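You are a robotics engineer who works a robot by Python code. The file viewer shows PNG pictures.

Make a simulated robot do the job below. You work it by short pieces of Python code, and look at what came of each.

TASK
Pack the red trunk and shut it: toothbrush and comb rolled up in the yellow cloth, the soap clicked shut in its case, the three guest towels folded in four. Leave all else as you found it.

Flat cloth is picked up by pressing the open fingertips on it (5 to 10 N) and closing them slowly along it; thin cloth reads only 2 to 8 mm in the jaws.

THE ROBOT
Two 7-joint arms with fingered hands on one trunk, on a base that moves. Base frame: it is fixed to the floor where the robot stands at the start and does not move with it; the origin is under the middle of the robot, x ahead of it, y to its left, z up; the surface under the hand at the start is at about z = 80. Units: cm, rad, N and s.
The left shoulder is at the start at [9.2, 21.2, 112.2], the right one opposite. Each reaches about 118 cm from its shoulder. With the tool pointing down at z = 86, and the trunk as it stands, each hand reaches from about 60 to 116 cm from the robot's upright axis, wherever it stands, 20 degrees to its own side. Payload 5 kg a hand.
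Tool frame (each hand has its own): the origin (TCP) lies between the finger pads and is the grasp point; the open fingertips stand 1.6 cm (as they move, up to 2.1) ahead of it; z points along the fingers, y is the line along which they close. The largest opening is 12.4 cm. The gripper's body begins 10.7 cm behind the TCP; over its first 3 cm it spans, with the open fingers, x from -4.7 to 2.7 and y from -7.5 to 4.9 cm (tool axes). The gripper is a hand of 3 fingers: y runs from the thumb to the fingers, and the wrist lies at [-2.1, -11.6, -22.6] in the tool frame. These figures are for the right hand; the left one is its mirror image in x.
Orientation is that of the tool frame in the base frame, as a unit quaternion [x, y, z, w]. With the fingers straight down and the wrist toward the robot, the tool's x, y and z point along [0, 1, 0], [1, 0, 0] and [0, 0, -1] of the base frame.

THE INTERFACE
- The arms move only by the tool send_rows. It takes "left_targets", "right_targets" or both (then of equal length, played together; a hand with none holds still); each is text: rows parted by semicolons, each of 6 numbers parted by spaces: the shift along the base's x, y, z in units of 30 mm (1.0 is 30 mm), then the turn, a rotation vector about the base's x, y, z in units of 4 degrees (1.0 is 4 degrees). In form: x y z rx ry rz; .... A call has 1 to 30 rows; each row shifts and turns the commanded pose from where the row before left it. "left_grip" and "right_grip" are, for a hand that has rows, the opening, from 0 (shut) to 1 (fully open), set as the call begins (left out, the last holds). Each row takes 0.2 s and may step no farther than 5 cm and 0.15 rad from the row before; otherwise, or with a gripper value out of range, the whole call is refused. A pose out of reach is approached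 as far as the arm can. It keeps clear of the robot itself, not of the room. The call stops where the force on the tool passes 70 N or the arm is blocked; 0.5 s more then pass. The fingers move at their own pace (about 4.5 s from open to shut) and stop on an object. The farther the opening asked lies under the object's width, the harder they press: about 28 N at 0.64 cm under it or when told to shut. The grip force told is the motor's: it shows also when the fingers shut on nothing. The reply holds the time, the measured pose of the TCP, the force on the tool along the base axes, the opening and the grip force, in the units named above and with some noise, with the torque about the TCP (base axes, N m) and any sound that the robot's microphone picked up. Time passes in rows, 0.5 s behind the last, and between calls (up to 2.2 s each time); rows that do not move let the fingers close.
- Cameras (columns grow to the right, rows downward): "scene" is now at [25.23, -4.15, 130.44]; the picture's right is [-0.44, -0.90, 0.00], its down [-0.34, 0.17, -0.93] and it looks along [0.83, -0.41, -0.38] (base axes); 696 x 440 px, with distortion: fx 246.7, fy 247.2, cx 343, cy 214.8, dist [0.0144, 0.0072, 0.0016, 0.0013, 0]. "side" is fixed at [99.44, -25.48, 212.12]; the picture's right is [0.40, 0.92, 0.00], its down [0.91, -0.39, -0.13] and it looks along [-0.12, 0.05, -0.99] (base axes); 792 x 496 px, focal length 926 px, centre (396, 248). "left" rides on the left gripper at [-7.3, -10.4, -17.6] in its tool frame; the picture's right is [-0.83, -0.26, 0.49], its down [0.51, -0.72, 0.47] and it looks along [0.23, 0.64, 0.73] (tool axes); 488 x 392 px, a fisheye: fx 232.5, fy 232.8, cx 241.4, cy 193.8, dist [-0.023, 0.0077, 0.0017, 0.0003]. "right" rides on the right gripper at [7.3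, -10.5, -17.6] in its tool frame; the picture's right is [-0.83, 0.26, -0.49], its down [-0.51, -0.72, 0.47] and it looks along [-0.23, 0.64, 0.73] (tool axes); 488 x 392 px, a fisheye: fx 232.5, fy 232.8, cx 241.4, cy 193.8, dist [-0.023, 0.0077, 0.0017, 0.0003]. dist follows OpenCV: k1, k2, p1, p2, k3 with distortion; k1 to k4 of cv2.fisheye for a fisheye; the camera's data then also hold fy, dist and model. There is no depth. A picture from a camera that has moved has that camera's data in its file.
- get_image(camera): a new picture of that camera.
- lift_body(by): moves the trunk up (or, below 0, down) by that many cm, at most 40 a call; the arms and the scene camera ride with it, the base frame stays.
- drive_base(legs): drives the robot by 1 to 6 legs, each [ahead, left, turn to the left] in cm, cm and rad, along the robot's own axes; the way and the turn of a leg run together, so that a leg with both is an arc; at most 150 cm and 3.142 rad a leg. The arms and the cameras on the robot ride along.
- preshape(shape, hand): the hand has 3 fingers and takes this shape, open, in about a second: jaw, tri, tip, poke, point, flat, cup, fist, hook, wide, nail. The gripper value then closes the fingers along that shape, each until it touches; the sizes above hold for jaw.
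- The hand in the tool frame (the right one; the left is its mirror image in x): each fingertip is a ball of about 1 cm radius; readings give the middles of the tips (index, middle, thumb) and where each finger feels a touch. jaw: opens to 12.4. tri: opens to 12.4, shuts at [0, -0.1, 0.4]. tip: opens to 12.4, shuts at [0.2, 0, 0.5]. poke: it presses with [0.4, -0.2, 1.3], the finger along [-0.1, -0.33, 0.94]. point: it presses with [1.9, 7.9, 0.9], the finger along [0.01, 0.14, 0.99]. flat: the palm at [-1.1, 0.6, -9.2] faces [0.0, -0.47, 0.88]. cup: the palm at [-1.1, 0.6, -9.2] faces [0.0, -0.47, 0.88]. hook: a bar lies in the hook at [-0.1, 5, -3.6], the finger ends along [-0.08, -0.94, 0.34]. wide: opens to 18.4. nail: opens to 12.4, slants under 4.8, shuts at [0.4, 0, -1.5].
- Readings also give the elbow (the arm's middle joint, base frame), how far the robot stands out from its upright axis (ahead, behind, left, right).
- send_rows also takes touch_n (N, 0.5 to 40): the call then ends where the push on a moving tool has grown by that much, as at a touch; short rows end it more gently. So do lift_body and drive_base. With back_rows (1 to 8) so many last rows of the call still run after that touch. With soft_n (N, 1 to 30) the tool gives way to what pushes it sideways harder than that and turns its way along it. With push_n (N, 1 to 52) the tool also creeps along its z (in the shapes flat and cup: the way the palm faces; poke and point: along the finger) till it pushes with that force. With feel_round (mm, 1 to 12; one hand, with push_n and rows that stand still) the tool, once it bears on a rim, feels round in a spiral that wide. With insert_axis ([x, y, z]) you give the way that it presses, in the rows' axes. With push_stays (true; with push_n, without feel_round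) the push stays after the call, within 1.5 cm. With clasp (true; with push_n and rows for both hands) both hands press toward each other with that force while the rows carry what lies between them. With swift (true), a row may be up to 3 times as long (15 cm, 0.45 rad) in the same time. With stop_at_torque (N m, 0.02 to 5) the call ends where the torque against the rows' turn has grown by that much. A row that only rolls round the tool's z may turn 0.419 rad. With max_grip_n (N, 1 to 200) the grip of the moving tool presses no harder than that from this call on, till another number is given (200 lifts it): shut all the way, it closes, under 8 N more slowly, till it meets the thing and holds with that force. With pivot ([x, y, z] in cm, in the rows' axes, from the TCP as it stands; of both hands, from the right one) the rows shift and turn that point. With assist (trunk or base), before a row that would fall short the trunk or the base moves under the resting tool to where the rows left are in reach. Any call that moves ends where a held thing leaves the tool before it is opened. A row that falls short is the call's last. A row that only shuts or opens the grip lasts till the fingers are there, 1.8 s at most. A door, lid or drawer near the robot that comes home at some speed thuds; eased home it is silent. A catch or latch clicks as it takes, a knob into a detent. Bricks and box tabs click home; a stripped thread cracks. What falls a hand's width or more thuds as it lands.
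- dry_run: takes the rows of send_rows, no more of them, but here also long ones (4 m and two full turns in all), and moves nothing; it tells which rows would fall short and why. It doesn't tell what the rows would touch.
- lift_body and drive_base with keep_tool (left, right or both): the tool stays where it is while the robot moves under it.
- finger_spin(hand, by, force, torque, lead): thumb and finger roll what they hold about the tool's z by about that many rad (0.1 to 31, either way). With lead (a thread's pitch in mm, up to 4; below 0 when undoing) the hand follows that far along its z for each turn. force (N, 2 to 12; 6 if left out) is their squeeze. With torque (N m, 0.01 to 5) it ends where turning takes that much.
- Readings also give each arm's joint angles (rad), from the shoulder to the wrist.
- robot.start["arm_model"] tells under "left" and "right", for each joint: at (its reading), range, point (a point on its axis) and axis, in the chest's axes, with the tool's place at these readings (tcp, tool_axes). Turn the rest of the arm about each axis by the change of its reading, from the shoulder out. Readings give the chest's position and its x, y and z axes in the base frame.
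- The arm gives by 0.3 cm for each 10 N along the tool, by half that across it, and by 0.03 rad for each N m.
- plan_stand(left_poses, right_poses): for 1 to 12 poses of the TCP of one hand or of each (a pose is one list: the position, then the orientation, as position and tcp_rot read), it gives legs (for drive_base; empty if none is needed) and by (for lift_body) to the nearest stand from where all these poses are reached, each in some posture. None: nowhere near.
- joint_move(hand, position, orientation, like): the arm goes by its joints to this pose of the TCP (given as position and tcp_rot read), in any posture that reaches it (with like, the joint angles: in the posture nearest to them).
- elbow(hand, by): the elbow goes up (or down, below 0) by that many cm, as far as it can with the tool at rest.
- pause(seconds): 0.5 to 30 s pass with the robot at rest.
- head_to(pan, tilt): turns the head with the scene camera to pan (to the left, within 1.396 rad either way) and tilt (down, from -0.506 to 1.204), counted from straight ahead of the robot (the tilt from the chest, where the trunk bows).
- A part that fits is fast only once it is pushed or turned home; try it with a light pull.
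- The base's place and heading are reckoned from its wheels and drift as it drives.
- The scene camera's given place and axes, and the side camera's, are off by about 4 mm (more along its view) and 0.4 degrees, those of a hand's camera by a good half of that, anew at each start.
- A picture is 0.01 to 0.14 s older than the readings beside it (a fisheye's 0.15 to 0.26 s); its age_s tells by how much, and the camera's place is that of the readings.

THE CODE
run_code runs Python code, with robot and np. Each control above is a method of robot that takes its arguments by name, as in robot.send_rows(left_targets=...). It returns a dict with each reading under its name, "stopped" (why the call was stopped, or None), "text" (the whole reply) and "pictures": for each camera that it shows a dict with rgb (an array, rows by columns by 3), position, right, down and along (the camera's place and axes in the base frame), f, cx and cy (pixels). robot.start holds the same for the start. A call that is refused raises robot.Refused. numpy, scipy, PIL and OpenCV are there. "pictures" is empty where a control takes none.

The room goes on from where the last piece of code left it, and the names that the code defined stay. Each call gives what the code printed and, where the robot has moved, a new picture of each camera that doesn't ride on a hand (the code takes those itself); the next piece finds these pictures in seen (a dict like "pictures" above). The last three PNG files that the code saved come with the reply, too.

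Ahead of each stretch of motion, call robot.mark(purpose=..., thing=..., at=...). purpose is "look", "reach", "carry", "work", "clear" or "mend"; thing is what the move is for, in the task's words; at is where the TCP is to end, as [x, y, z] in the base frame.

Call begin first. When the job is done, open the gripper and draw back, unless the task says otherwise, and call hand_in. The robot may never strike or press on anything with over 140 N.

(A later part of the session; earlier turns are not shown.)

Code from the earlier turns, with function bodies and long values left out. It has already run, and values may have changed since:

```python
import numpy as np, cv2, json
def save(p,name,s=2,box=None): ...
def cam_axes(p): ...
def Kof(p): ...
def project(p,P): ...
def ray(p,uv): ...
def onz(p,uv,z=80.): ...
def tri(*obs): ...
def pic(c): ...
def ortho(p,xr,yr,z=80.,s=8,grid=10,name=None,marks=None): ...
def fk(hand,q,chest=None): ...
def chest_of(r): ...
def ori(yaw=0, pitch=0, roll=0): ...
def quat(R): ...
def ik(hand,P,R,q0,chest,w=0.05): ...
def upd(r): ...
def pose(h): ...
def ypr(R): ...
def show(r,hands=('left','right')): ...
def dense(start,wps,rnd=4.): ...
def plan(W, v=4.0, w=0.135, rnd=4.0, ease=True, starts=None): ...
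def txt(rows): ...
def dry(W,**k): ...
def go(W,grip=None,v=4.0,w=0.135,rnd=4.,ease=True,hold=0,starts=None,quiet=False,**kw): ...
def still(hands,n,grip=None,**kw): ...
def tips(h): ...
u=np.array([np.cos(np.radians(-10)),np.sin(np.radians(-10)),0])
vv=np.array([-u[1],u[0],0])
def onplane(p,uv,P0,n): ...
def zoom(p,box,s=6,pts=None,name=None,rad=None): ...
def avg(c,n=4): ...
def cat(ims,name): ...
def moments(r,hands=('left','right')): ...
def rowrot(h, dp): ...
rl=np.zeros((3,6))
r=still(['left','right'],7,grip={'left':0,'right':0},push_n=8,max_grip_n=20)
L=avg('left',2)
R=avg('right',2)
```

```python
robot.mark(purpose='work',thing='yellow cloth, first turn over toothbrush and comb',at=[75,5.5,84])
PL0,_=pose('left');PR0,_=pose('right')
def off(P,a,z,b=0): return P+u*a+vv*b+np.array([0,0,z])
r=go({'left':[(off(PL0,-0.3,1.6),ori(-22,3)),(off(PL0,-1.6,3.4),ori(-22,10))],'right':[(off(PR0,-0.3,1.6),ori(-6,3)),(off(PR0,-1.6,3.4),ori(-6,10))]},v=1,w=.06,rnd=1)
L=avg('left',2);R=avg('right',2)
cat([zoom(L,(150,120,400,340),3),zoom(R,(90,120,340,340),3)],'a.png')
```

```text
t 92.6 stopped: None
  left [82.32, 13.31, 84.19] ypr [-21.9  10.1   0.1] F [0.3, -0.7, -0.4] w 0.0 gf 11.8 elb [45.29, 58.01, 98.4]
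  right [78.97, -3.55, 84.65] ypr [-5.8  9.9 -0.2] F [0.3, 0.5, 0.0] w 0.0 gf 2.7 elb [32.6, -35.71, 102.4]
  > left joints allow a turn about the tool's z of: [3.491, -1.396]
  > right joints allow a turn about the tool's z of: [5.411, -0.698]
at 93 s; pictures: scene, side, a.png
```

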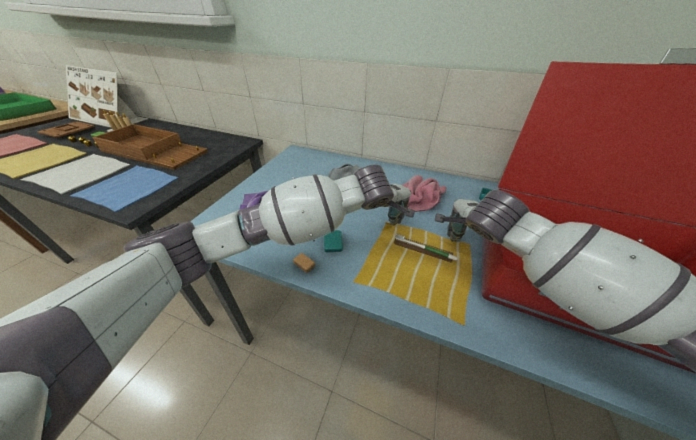

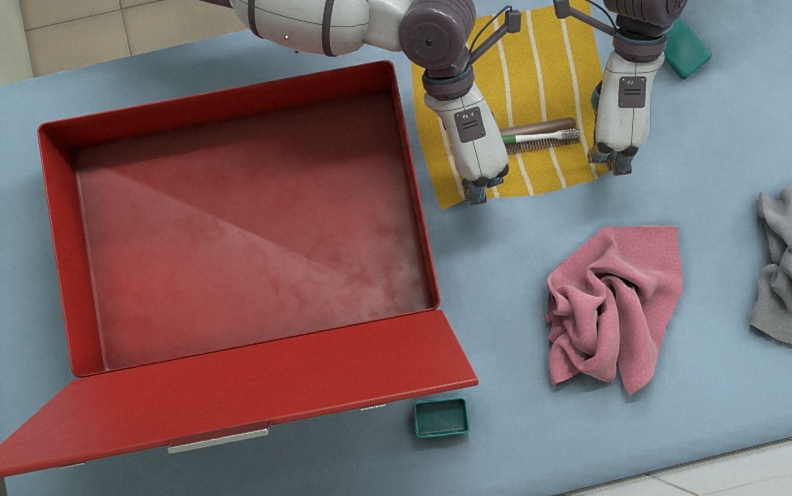

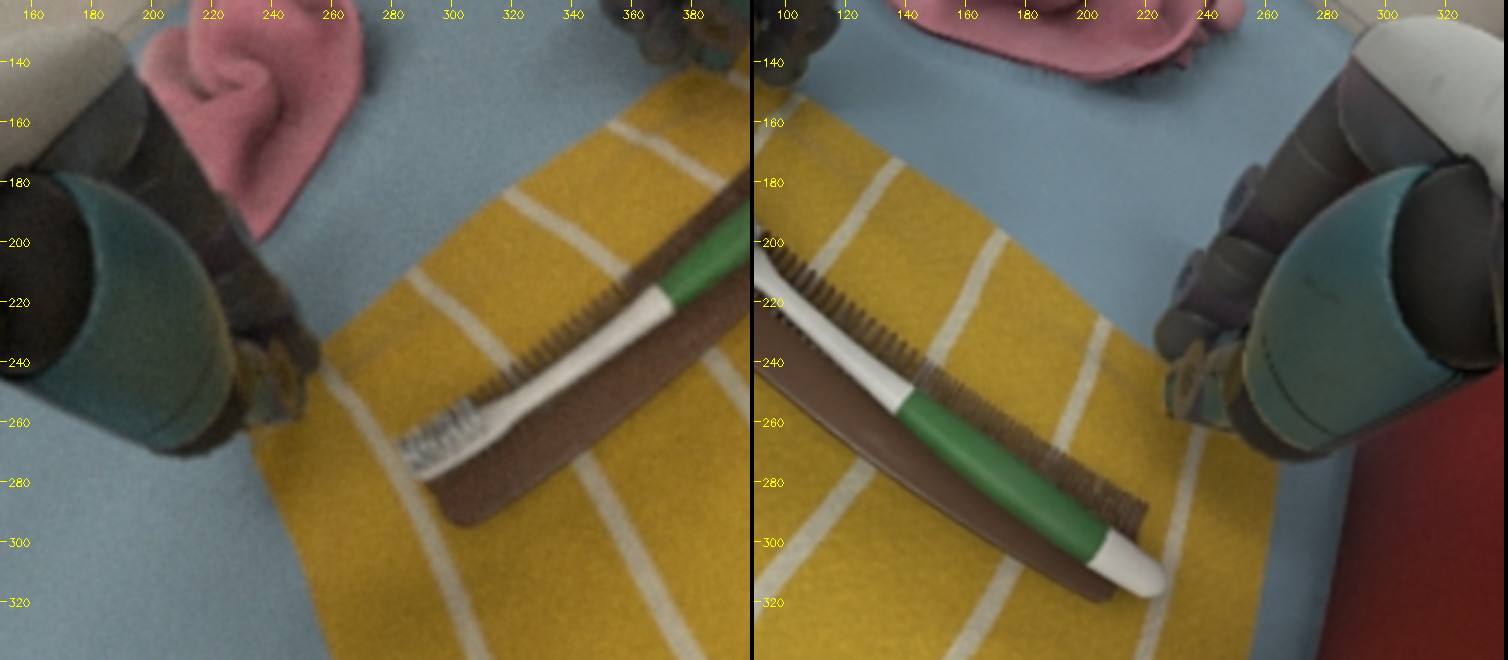

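```python
L=avg('left',3);R=avg('right',3)
cat([ortho(L,(68,92),(-14,24),z=80.0,s=20,grid=2),ortho(R,(68,92),(-14,24),z=80.2,s=20,grid=2)],'a.png')
D=avg('side',3);ortho(D,(52,92),(-16,26),z=80.1,s=20,grid=2,name='b.png')
```

```text
at 93 s; pictures: a.png, b.png
```

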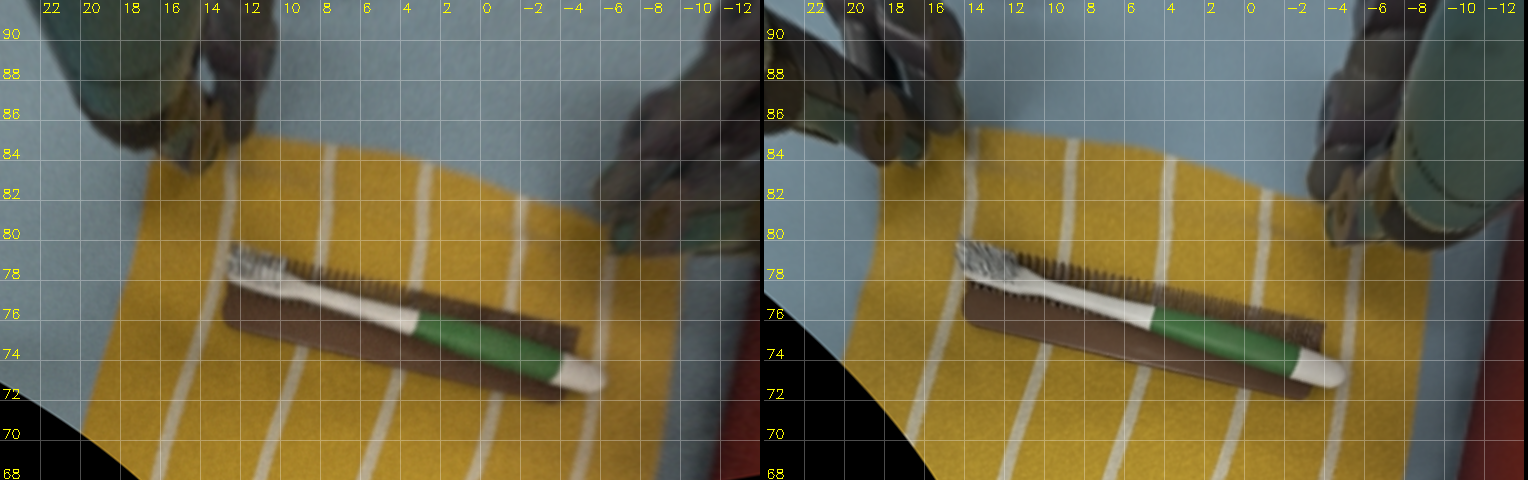

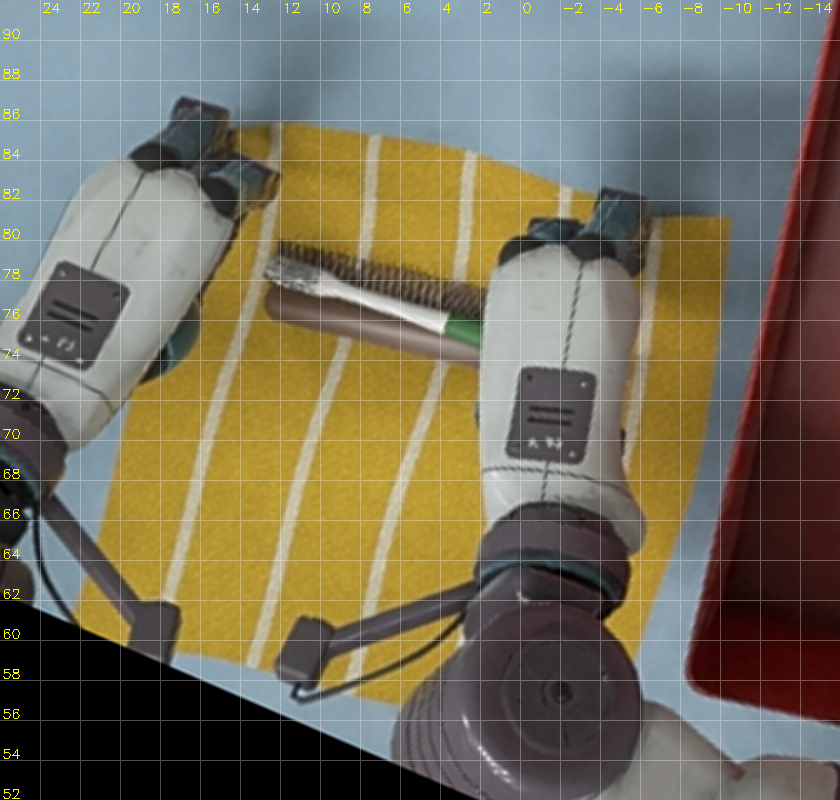

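```python
robot.mark(purpose='mend',thing='far edge of the yellow cloth',at=[80.4,4.3,81.6])
r=go({'left':[((82.3,14.5,83.2),ori(-15,0.4)),((82.35,14.6,82.0),None)],'right':[((78.4,-6.0,83.5),ori(-8,0.3)),((78.4,-6.1,82.4),None)]},v=0.5,w=.04,rnd=1,grip={'left':3.6,'right':3.6},quiet=True)
r=go({'left':[((82.35,14.6,81.5),ori(-15,0.4))],'right':[((78.4,-6.1,81.9),ori(-8,0.3))]},v=0.5,ease=False,hold=5,push_n=8)
moments(r)
L=avg('left',2);R=avg('right',2)
cat([zoom(L,(150,120,400,340),3),zoom(R,(90,120,340,340),3)],'a.png')
```

```text
t 97.7 stopped: None
  left [82.33, 14.61, 81.46] ypr [-15.1   0.5  -0.4] F [0.1, -0.4, 7.0] w 3.57 gf 0.1 elb [46.51, 55.91, 98.5]
  right [78.37, -6.14, 81.82] ypr [-8.   0.2  0.2] F [0.4, -0.2, 7.9] w 3.6 gf 0.0 elb [33.11, -35.59, 102.68]
  > left_mean force: [-0.07, -0.13, 7.92]
  > left_touch: [-, -, [-0.51, -3.32, 1.57]]
  > right_mean force: [0.24, -0.01, 7.89]
  > right_touch: [-, -, [0.42, -3.3, 1.61]]
  > left joints allow a turn about the tool's z of: [3.316, -2.443]
  > right joints allow a turn about the tool's z of: [5.411, -0.698]
   left tool F [-0.202  0.042 -7.919] M [ 0.111 -0.009 -0.021] y of load -1.4 [[-0.86, 2.72, 0.45], [1.58, 2.72, 0.51], [0.05, -2.87, 0.28]]
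   right tool F [ 0.047  0.26  -7.889] M [ 0.197 -0.038 -0.01 ] y of load -2.5 [[0.77, 2.85, 0.51], [-1.66, 2.79, 0.53], [0.04, -2.75, 0.32]]
at 98 s; pictures: scene, side, a.png
```

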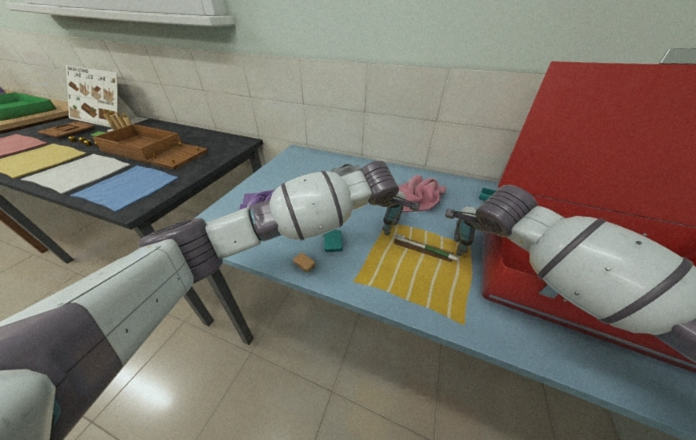

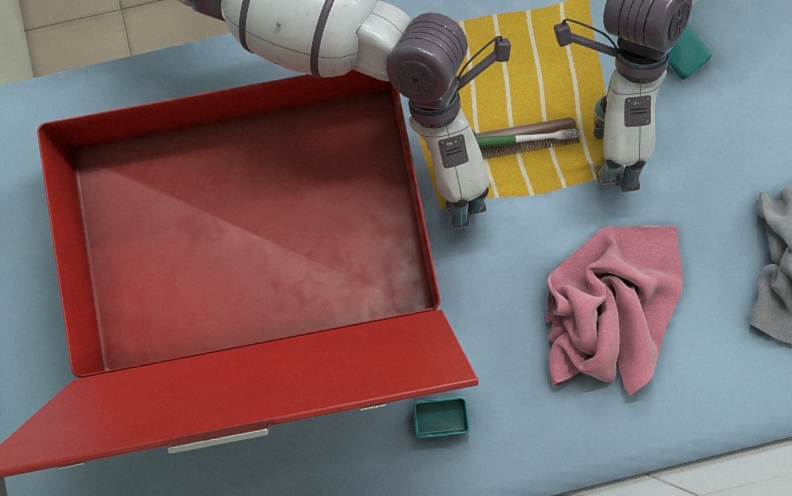

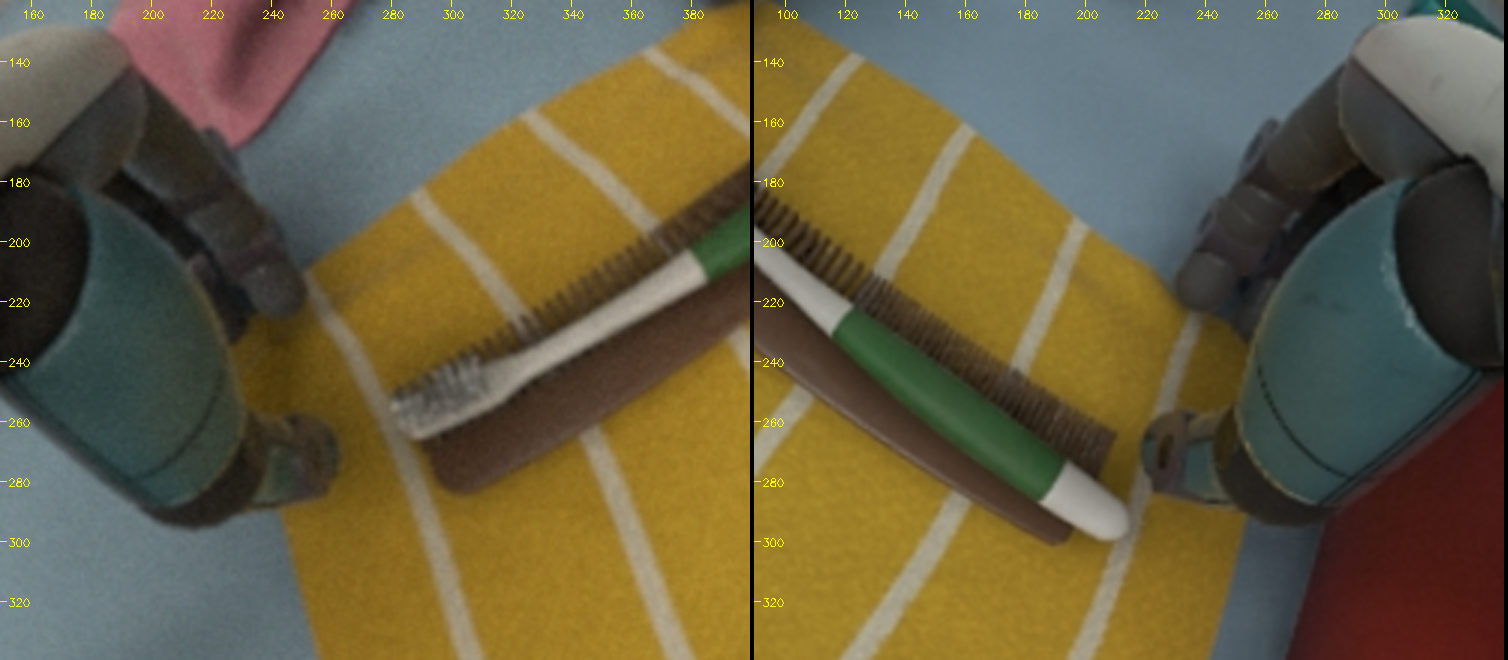

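```python
rl=np.zeros((2,6)); rl[0]=rowrot('left',-0.3); rr=np.zeros((2,6)); rr[0]=rowrot('right',-0.55)
r=show(robot.send_rows(left_targets=txt(rl),right_targets=txt(rr),push_n=8)); moments(r)
r=still(['left','right'],12,grip={'left':0,'right':0},push_n=7,max_grip_n=7.5); moments(r)
L=avg('left',2);R=avg('right',2)
cat([zoom(L,(150,120,400,340),3),zoom(R,(90,120,340,340),3)],'a.png')
```

```text
t 98.6 stopped: None
  left [82.33, 14.6, 81.45] ypr [-15.1   0.1  -0.1] F [0.9, -0.1, 8.6] w 3.65 gf 0.1 elb [46.6, 55.8, 98.6]
  right [78.39, -6.18, 81.82] ypr [-8.  -0.3  0.1] F [1.1, -0.1, 7.0] w 3.6 gf 0.0 elb [33.21, -35.5, 102.8]
  > left_touch: [-, -, [-0.49, -3.33, 1.6]]
  > right_touch: [[1.33, 2.83, 1.65], -, [0.43, -3.33, 1.6]]
  > left joints allow a turn about the tool's z of: [3.316, -2.443]
  > right joints allow a turn about the tool's z of: [5.411, -0.698]
   left tool F [ 0.128  0.909 -8.599] M [ 0.101 -0.048 -0.   ] y of load -1.3 [[-0.82, 2.86, 0.48], [1.58, 2.72, 0.51], [-0.03, -2.8, 0.39]]
   right tool F [ 0.072  1.062 -7.006] M [ 0.044  0.024 -0.   ] y of load -0.9 [[0.77, 2.7, 0.52], [-1.66, 2.79, 0.53], [0.09, -2.94, 0.36]]
t 103.2 stopped: None
  left [82.25, 14.57, 81.54] ypr [-15.1   0.2  -0.1] F [-1.7, -0.5, 6.7] w 0.0 gf 7.7 elb [46.6, 55.8, 98.6]
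  right [78.39, -6.14, 81.85] ypr [-8.1 -0.3  0.1] F [1.6, 0.8, 6.8] w 0.0 gf 7.1 elb [33.21, -35.5, 102.8]
  > left_mean force: [-1.84, -0.44, 6.57]
  > left_touch: [-, -, [-0.39, -1.79, 1.72]]
  > right_mean force: [1.34, 0.85, 6.99]
  > right_touch: [-, -, [0.34, -1.59, 1.68]]
  > left joints allow a turn about the tool's z of: [3.316, -2.443]
  > right joints allow a turn about the tool's z of: [5.411, -0.698]
   left tool F [-0.921 -1.641 -6.573] M [ 0.102 -0.007 -0.03 ] y of load -1.2 [[-0.8, 0.48, 0.44], [1.62, 0.15, 0.47], [0.1, -1.15, 0.52]]
   right tool F [ 1.048  1.166 -6.994] M [ 0.107 -0.025  0.05 ] y of load -1.8 [[0.96, 0.5, 0.47], [-1.48, 0.12, 0.46], [-0.01, -1.11, 0.42]]
at 103 s; pictures: scene, side, a.png
```

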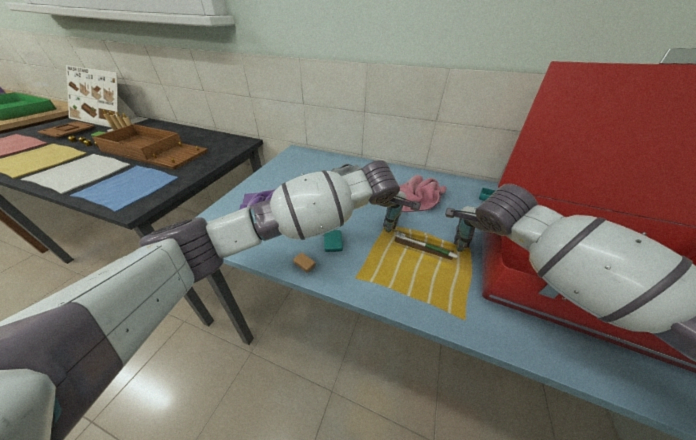

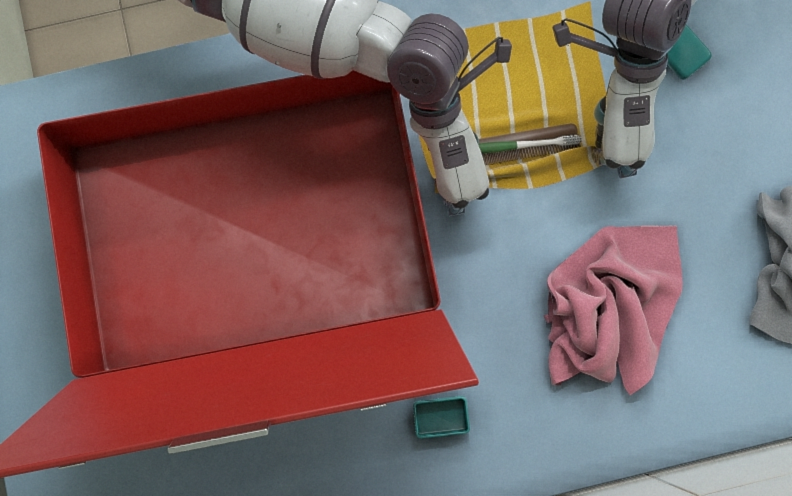

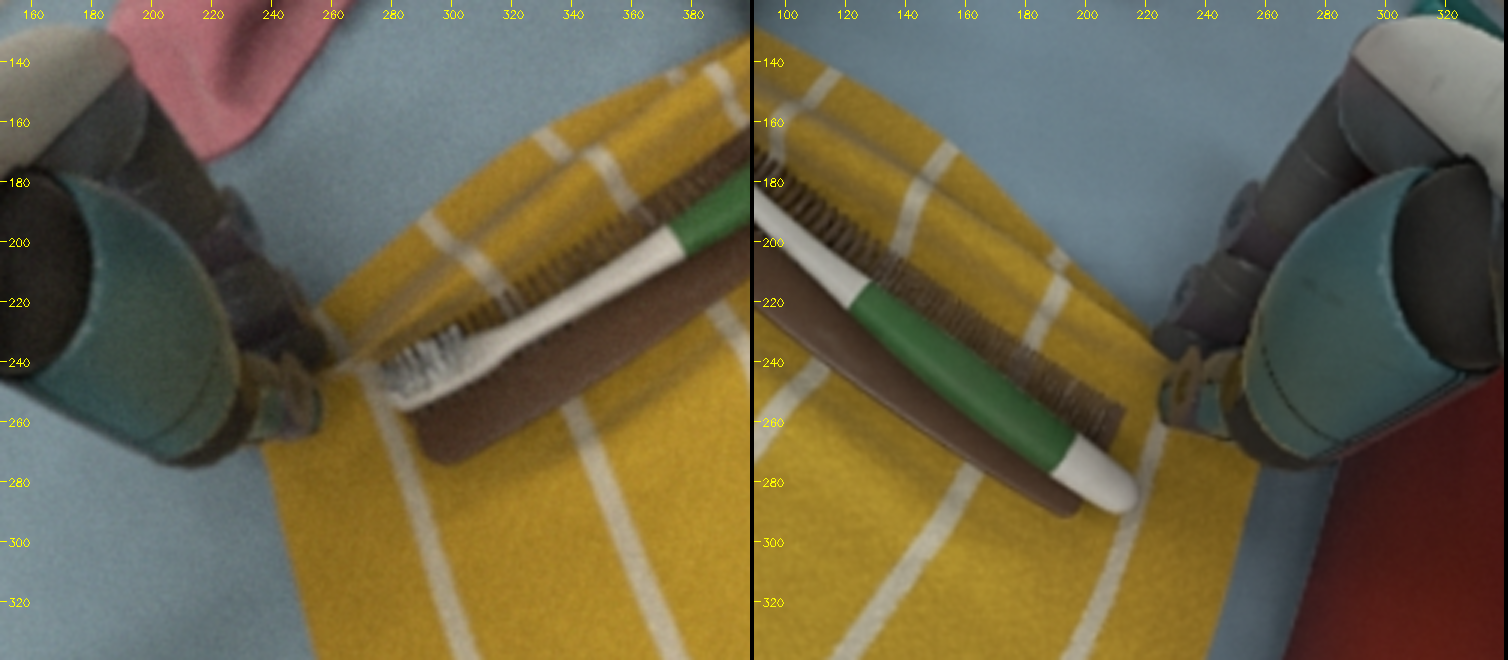

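```python
r=still(['left','right'],3,grip={'left':0,'right':0},push_n=5,max_grip_n=20); moments(r)
robot.mark(purpose='work',thing='yellow cloth, first turn over toothbrush and comb',at=[73,5.5,84])
PL0,_=pose('left');PR0,_=pose('right')
r=go({'left':[(off(PL0,0,1.8),ori(-15,2)),(off(PL0,-0.8,3.5),ori(-15,7))],'right':[(off(PR0,0,1.8),ori(-8,2)),(off(PR0,-0.8,3.5),ori(-8,7))]},v=1,w=.06,rnd=1); moments(r)
L=avg('left',2);R=avg('right',2)
cat([zoom(L,(150,120,400,340),3),zoom(R,(90,120,340,340),3)],'a.png')
```

```text
t 104.1 stopped: None
  left [82.23, 14.59, 81.54] ypr [-15.2   0.1  -0.1] F [-2.1, -0.6, 5.6] w 0.0 gf 20.7 elb [46.6, 55.8, 98.6]
  right [78.38, -6.07, 81.84] ypr [-8.  -0.4  0.2] F [-0.3, 2.5, 5.2] w 0.0 gf 20.3 elb [33.21, -35.5, 102.8]
  > left_mean force: [-2.26, -0.24, 6.31]
  > left_touch: [-, -, [-0.33, -1.65, 1.74]]
  > right_mean force: [0.62, 1.29, 5.75]
  > right_touch: [-, -, [0.17, -1.5, 1.58]]
  > left joints allow a turn about the tool's z of: [3.316, -2.443]
  > right joints allow a turn about the tool's z of: [5.411, -0.698]
   left tool F [-0.832 -2.108 -6.312] M [ 0.088  0.018 -0.04 ] y of load -0.9 [[-0.8, 0.48, 0.44], [1.49, 0.28, 0.46], [-0.03, -1.26, 0.47]]
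   right tool F [ 1.385  0.392 -5.748] M [ 0.09  -0.002  0.07 ] y of load -1.7 [[0.95, 0.22, 0.48], [-1.54, 0.04, 0.48], [-0.16, -0.98, 0.43]]
t 105.8 stopped: None
  left [81.55, 14.74, 84.7] ypr [-14.8   6.8  -0.2] F [0.0, -1.2, 0.0] w 0.0 gf 19.9 elb [45.6, 57.8, 98.5]
  right [77.56, -6.0, 84.96] ypr [-8.1  7.  -0.2] F [0.0, 1.5, -0.3] w 0.0 gf 20.5 elb [31.69, -37.1, 103.2]
  > left joints allow a turn about the tool's z of: [3.665, -1.222]
  > right joints allow a turn about the tool's z of: [5.411, -0.698]
   left tool F [-1.16   0.304  0.04 ] M [ 0.054  0.051 -0.024] y of load nan [[-0.8, 0.49, 0.6], [1.49, 0.28, 0.46], [0.03, -1.11, 0.51]]
   right tool F [ 1.486 -0.247  0.268] M [-0.029 -0.076  0.071] y of load nan [[0.58, 0.3, 0.47], [-1.68, 0.24, 0.37], [-0.4, -0.95, 0.31]]
at 106 s; pictures: scene, side, a.png
```

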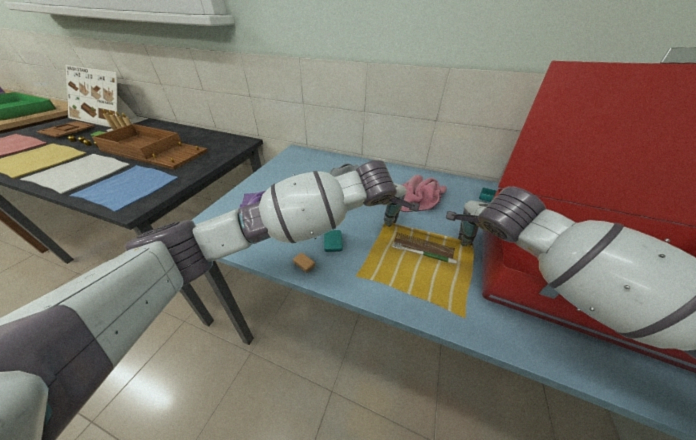

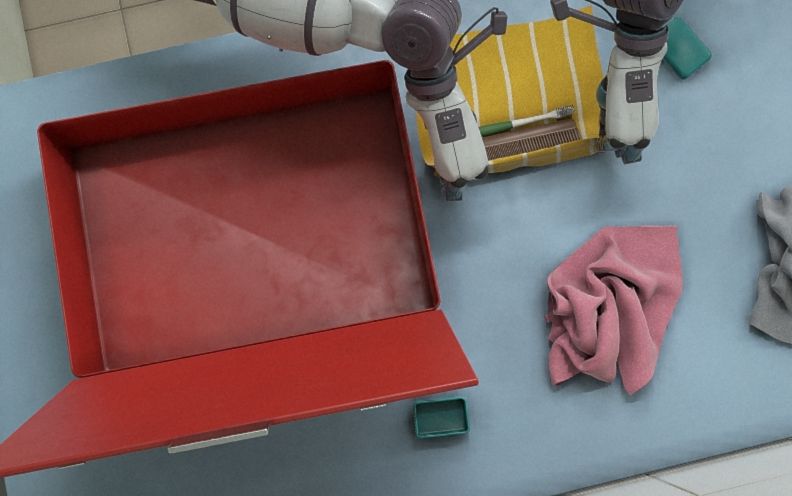

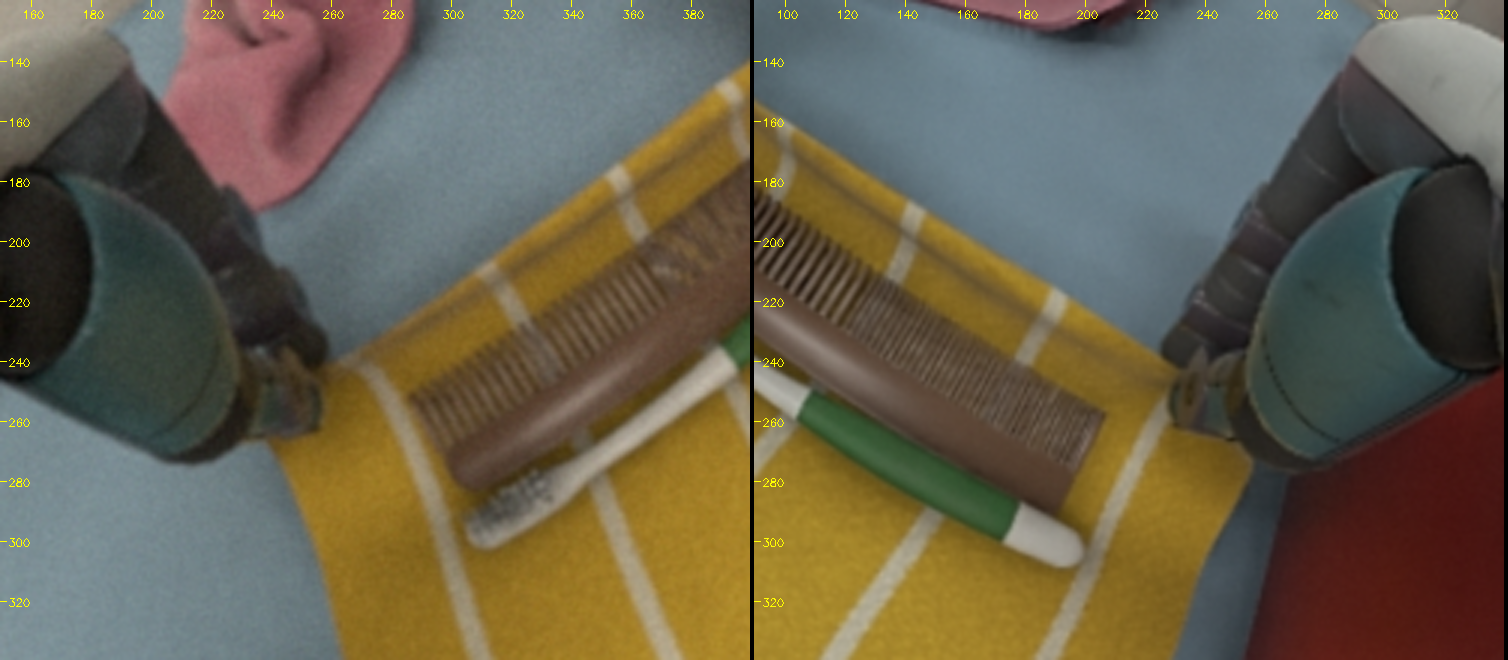

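```python
cat([ortho(L,(62,90),(-14,24),z=80.4,s=20,grid=2),ortho(R,(62,90),(-14,24),z=80.6,s=20,grid=2)],'a.png')
print(PL0,PR0,pose('left')[0],pose('right')[0])
```

```text
[82.23 14.59 81.54] [78.38 -6.07 81.84] [81.55 14.74 84.7 ] [77.56 -6.   84.96]
at 106 s; pictures: a.png
```

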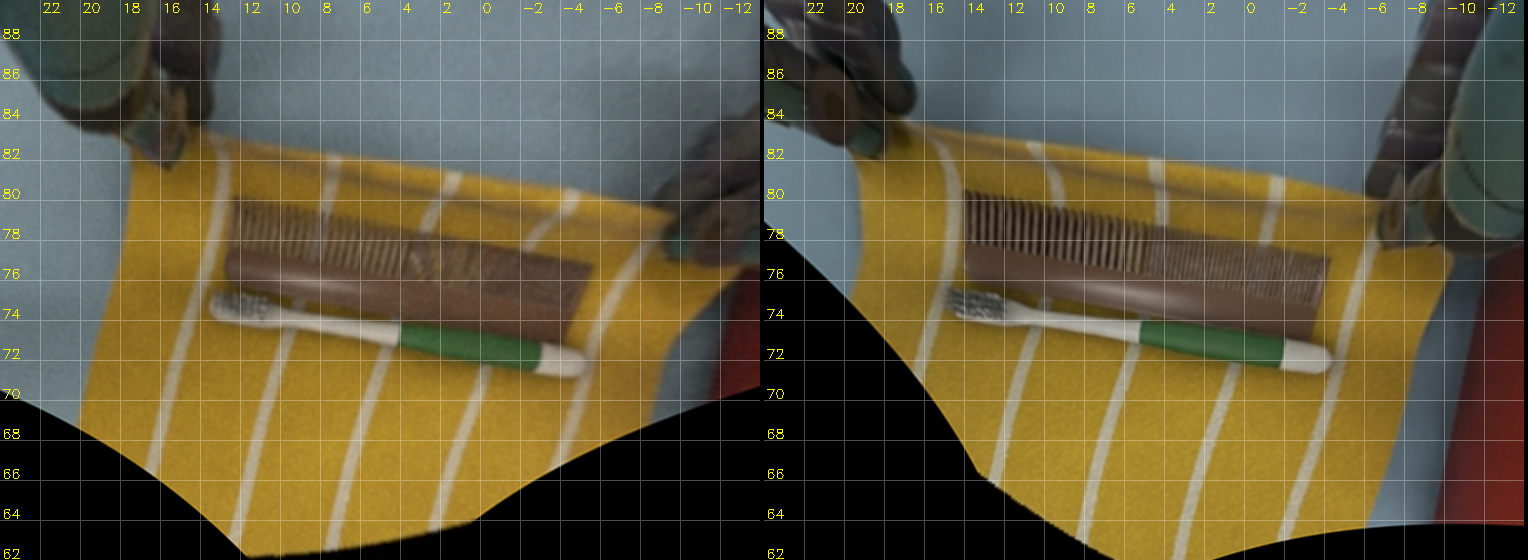

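```python
PvL=np.array([76.4,15.5,79.85]); PvR=np.array([72.6,-5.1,80.15])
arc=[(2.5,6.3,12),(0,6.8,16),(-2.8,6.0,20),(-4.5,4.4,24),(-4.5,3.0,25)]
W={'left':[(off(PvL,a,z),ori(-15-9*(i+1)/5,p)) for i,(a,z,p) in enumerate(arc)],'right':[(off(PvR,a,z,0.2),ori(-8-8*(i+1)/5,p)) for i,(a,z,p) in enumerate(arc)]}
d=dry(W,v=1.3,rnd=1.5)
if 'every row' in d['text']:
    r=go(W,v=1.3,rnd=1.5)
    L=avg('left',2);R=avg('right',2);S=avg('scene',2);D=avg('side',2)
    cat([zoom(L,(150,120,400,340),3),zoom(R,(90,120,340,340),3)],'a.png')
    cat([zoom(S,(350,190,490,330),5),zoom(D,(400,0,640,200),3.5)],'b.png')
```

```text
11 rows: every row is in reach
left fingertips at the last pose, as now bent (base frame): [[72.3, 15.3, 82.5], [72.9, 17.5, 82.5], [71.3, 16.6, 81.9]]
right fingertips at the last pose, as now bent (base frame): [[68.8, -3.8, 82.8], [68.1, -5.9, 82.9], [67.4, -4.3, 82.4]]
t 111.6 stopped: None
  left [71.96, 16.34, 82.79] ypr [-23.8  25.1  -0.1] F [-0.1, 0.0, 0.0] w 0.0 gf 20.0 elb [36.51, 66.81, 95.31]
  right [68.27, -4.14, 83.3] ypr [-16.   24.9  -0.1] F [0.5, 2.0, 0.3] w 0.0 gf 20.4 elb [41.6, -27.91, 133.11]
  > left joints allow a turn about the tool's z of: [1.047, -1.571]
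  > right joints allow a turn about the tool's z of: [5.061, 0.0]
at 112 s; pictures: scene, side, a.png, b.png
```

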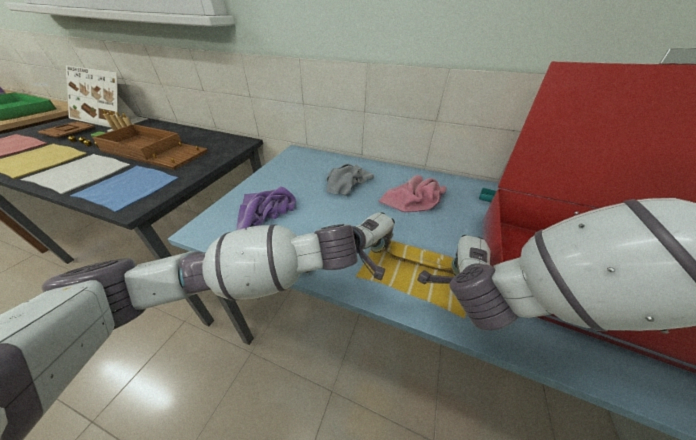

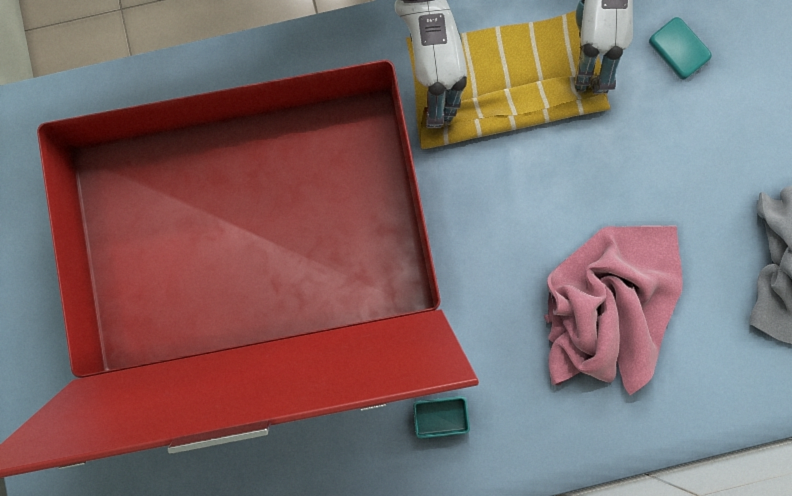

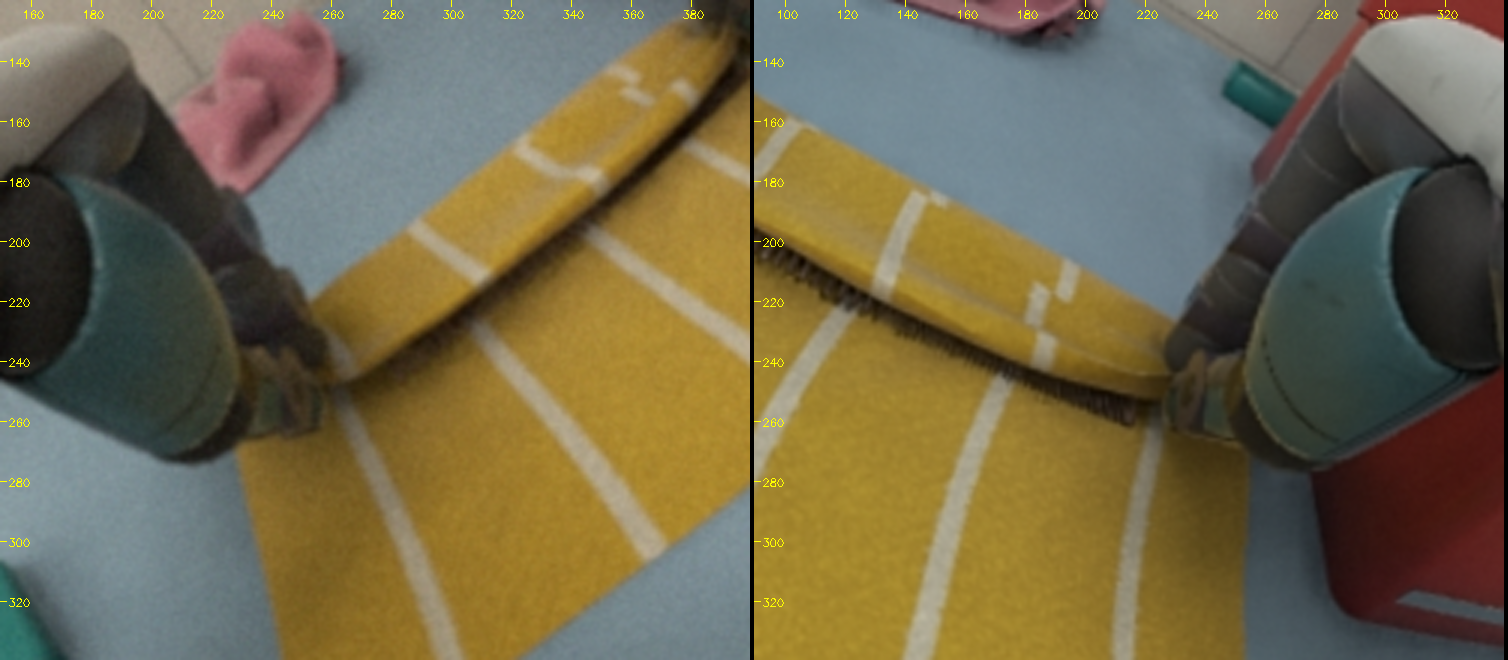

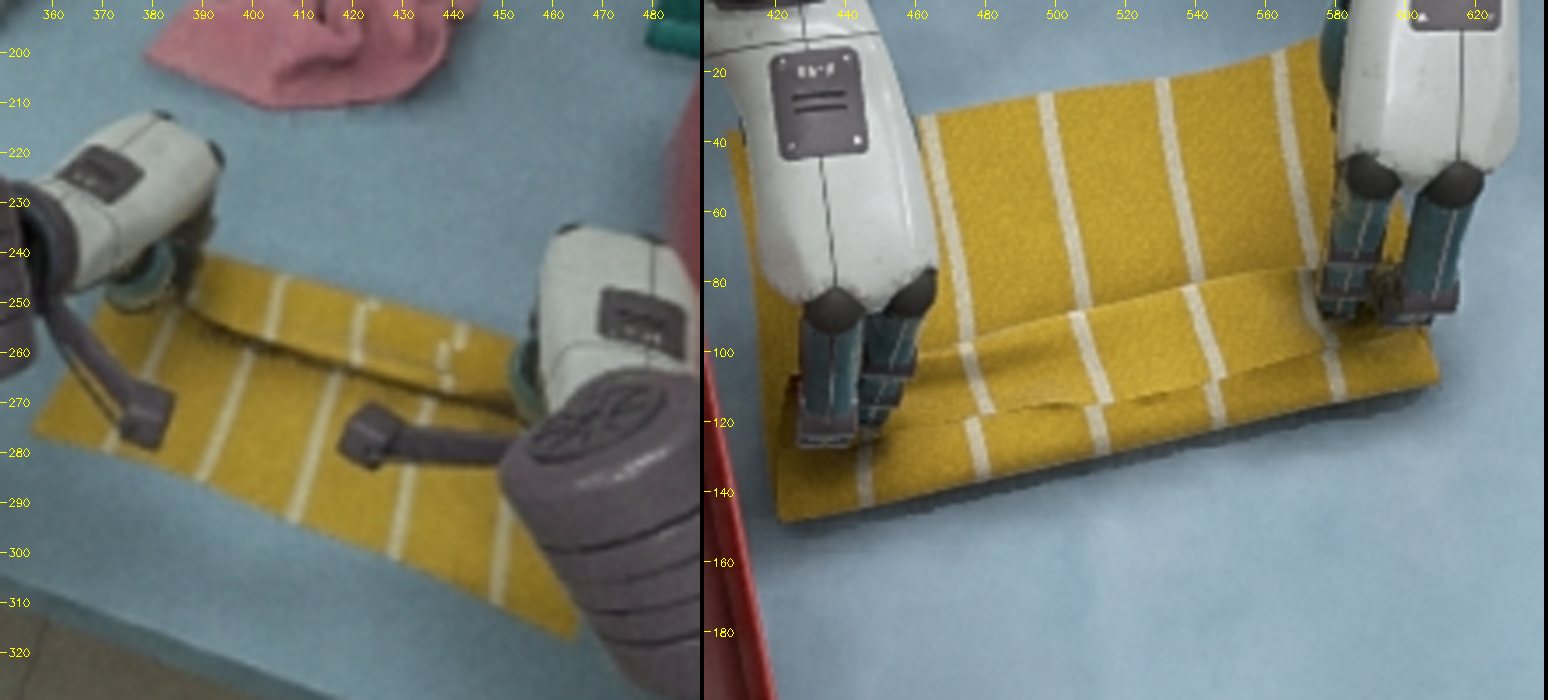

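```python
robot.mark(purpose='clear',thing='yellow cloth',at=[62,8,88])
PL,_=pose('left');PR,_=pose('right')
r=go({'left':[(off(PL,0,0.3),None)],'right':[(off(PR,0,0.3),None)]},v=0.1,ease=False,grip={'left':2.4,'right':2.4},quiet=True)
W={'left':[(off(PL,-2.5,2.8),ori(-24,22)),((66,17.5,88),ori(-20,2))],'right':[(off(PR,-2.5,2.8),ori(-16,22)),((62.5,-1.5,88),ori(-8,2))]}
r=go(W,v=2,rnd=2,grip={'left':4,'right':4})
L=avg('left',2);R=avg('right',2);S=avg('scene',2);D=avg('side',2)
cat([zoom(L,(150,60,450,340),2.5),zoom(R,(40,60,340,340),2.5)],'a.png')
cat([ortho(L,(52,84),(-14,26),z=80.0,s=19,grid=2),ortho(R,(52,84),(-14,26),z=80.2,s=19,grid=2)],'b.png')
```

```text
t 116.0 stopped: None
  left [65.98, 17.54, 88.02] ypr [-20.4   2.1  -0.2] F [0.3, -0.3, -0.2] w 4.0 gf 0.0 elb [41.8, 64.9, 100.08]
  right [62.44, -1.52, 87.94] ypr [-7.8  2.2  0.1] F [0.2, 0.3, 0.1] w 4.03 gf 0.1 elb [34.22, -38.09, 130.39]
  > left joints allow a turn about the tool's z of: [4.014, -1.92]
  > right joints allow a turn about the tool's z of: [5.061, -0.873]
at 117 s; pictures: scene, side, a.png, b.png
```

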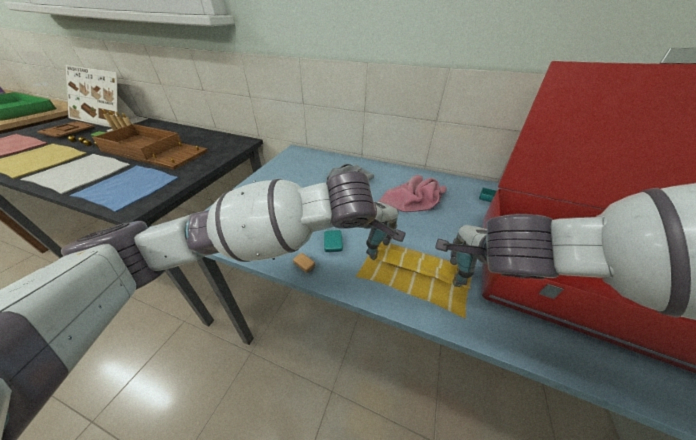

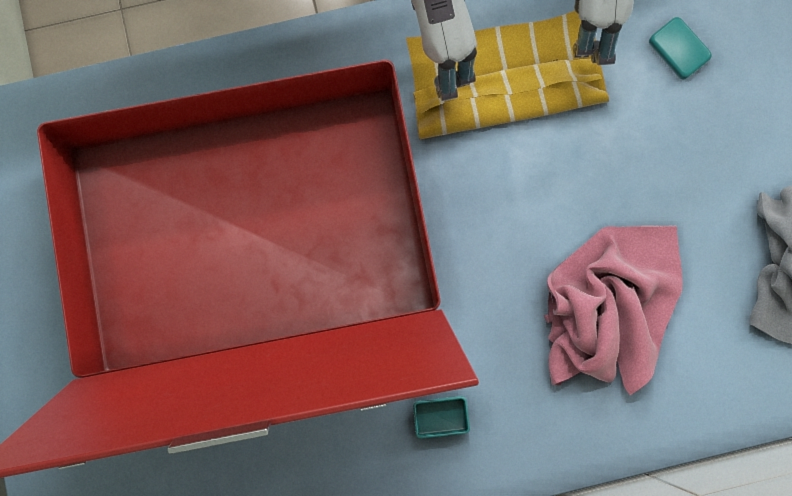

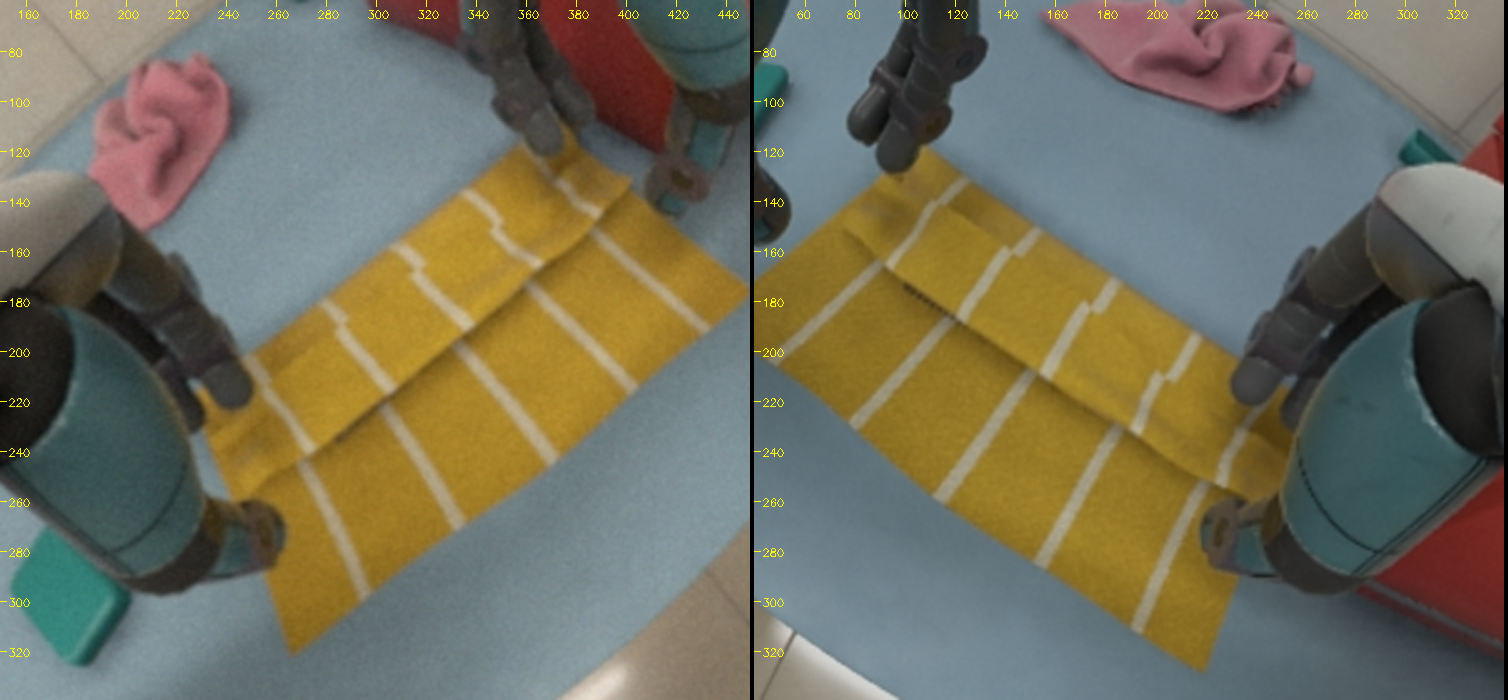

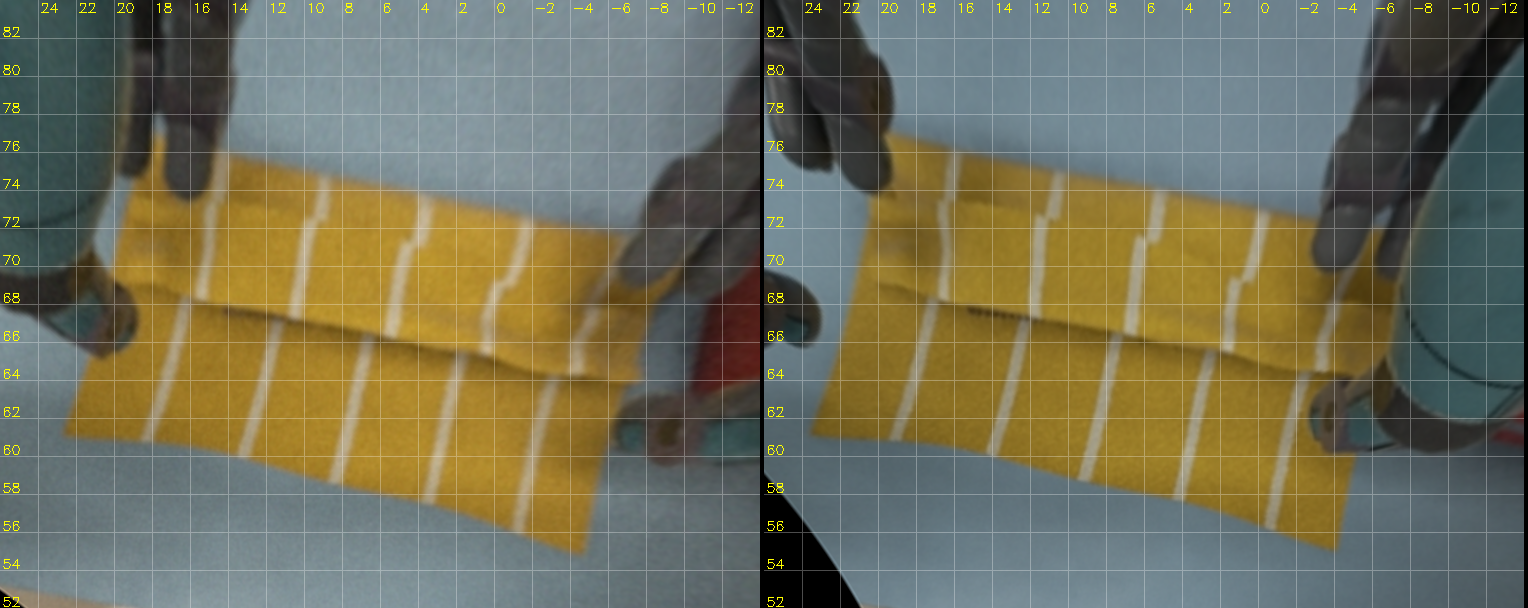

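```python
L=avg('left',5);R=avg('right',5);D=avg('side',5);S=avg('scene',5)
def stretch(im,lo=1,hi=99.5):
    a,b=np.percentile(im,[lo,hi]); return np.clip((im.astype(float)-a)/(b-a)*255,0,255).astype(np.uint8)
zoom(L,(220,110,450,330),6,name='a.png'); zoom(R,(40,110,270,330),6,name='b.png'); zoom(D,(400,0,630,160),6,name='c.png')
```

```text
at 118 s; pictures: a.png, b.png, c.png
```

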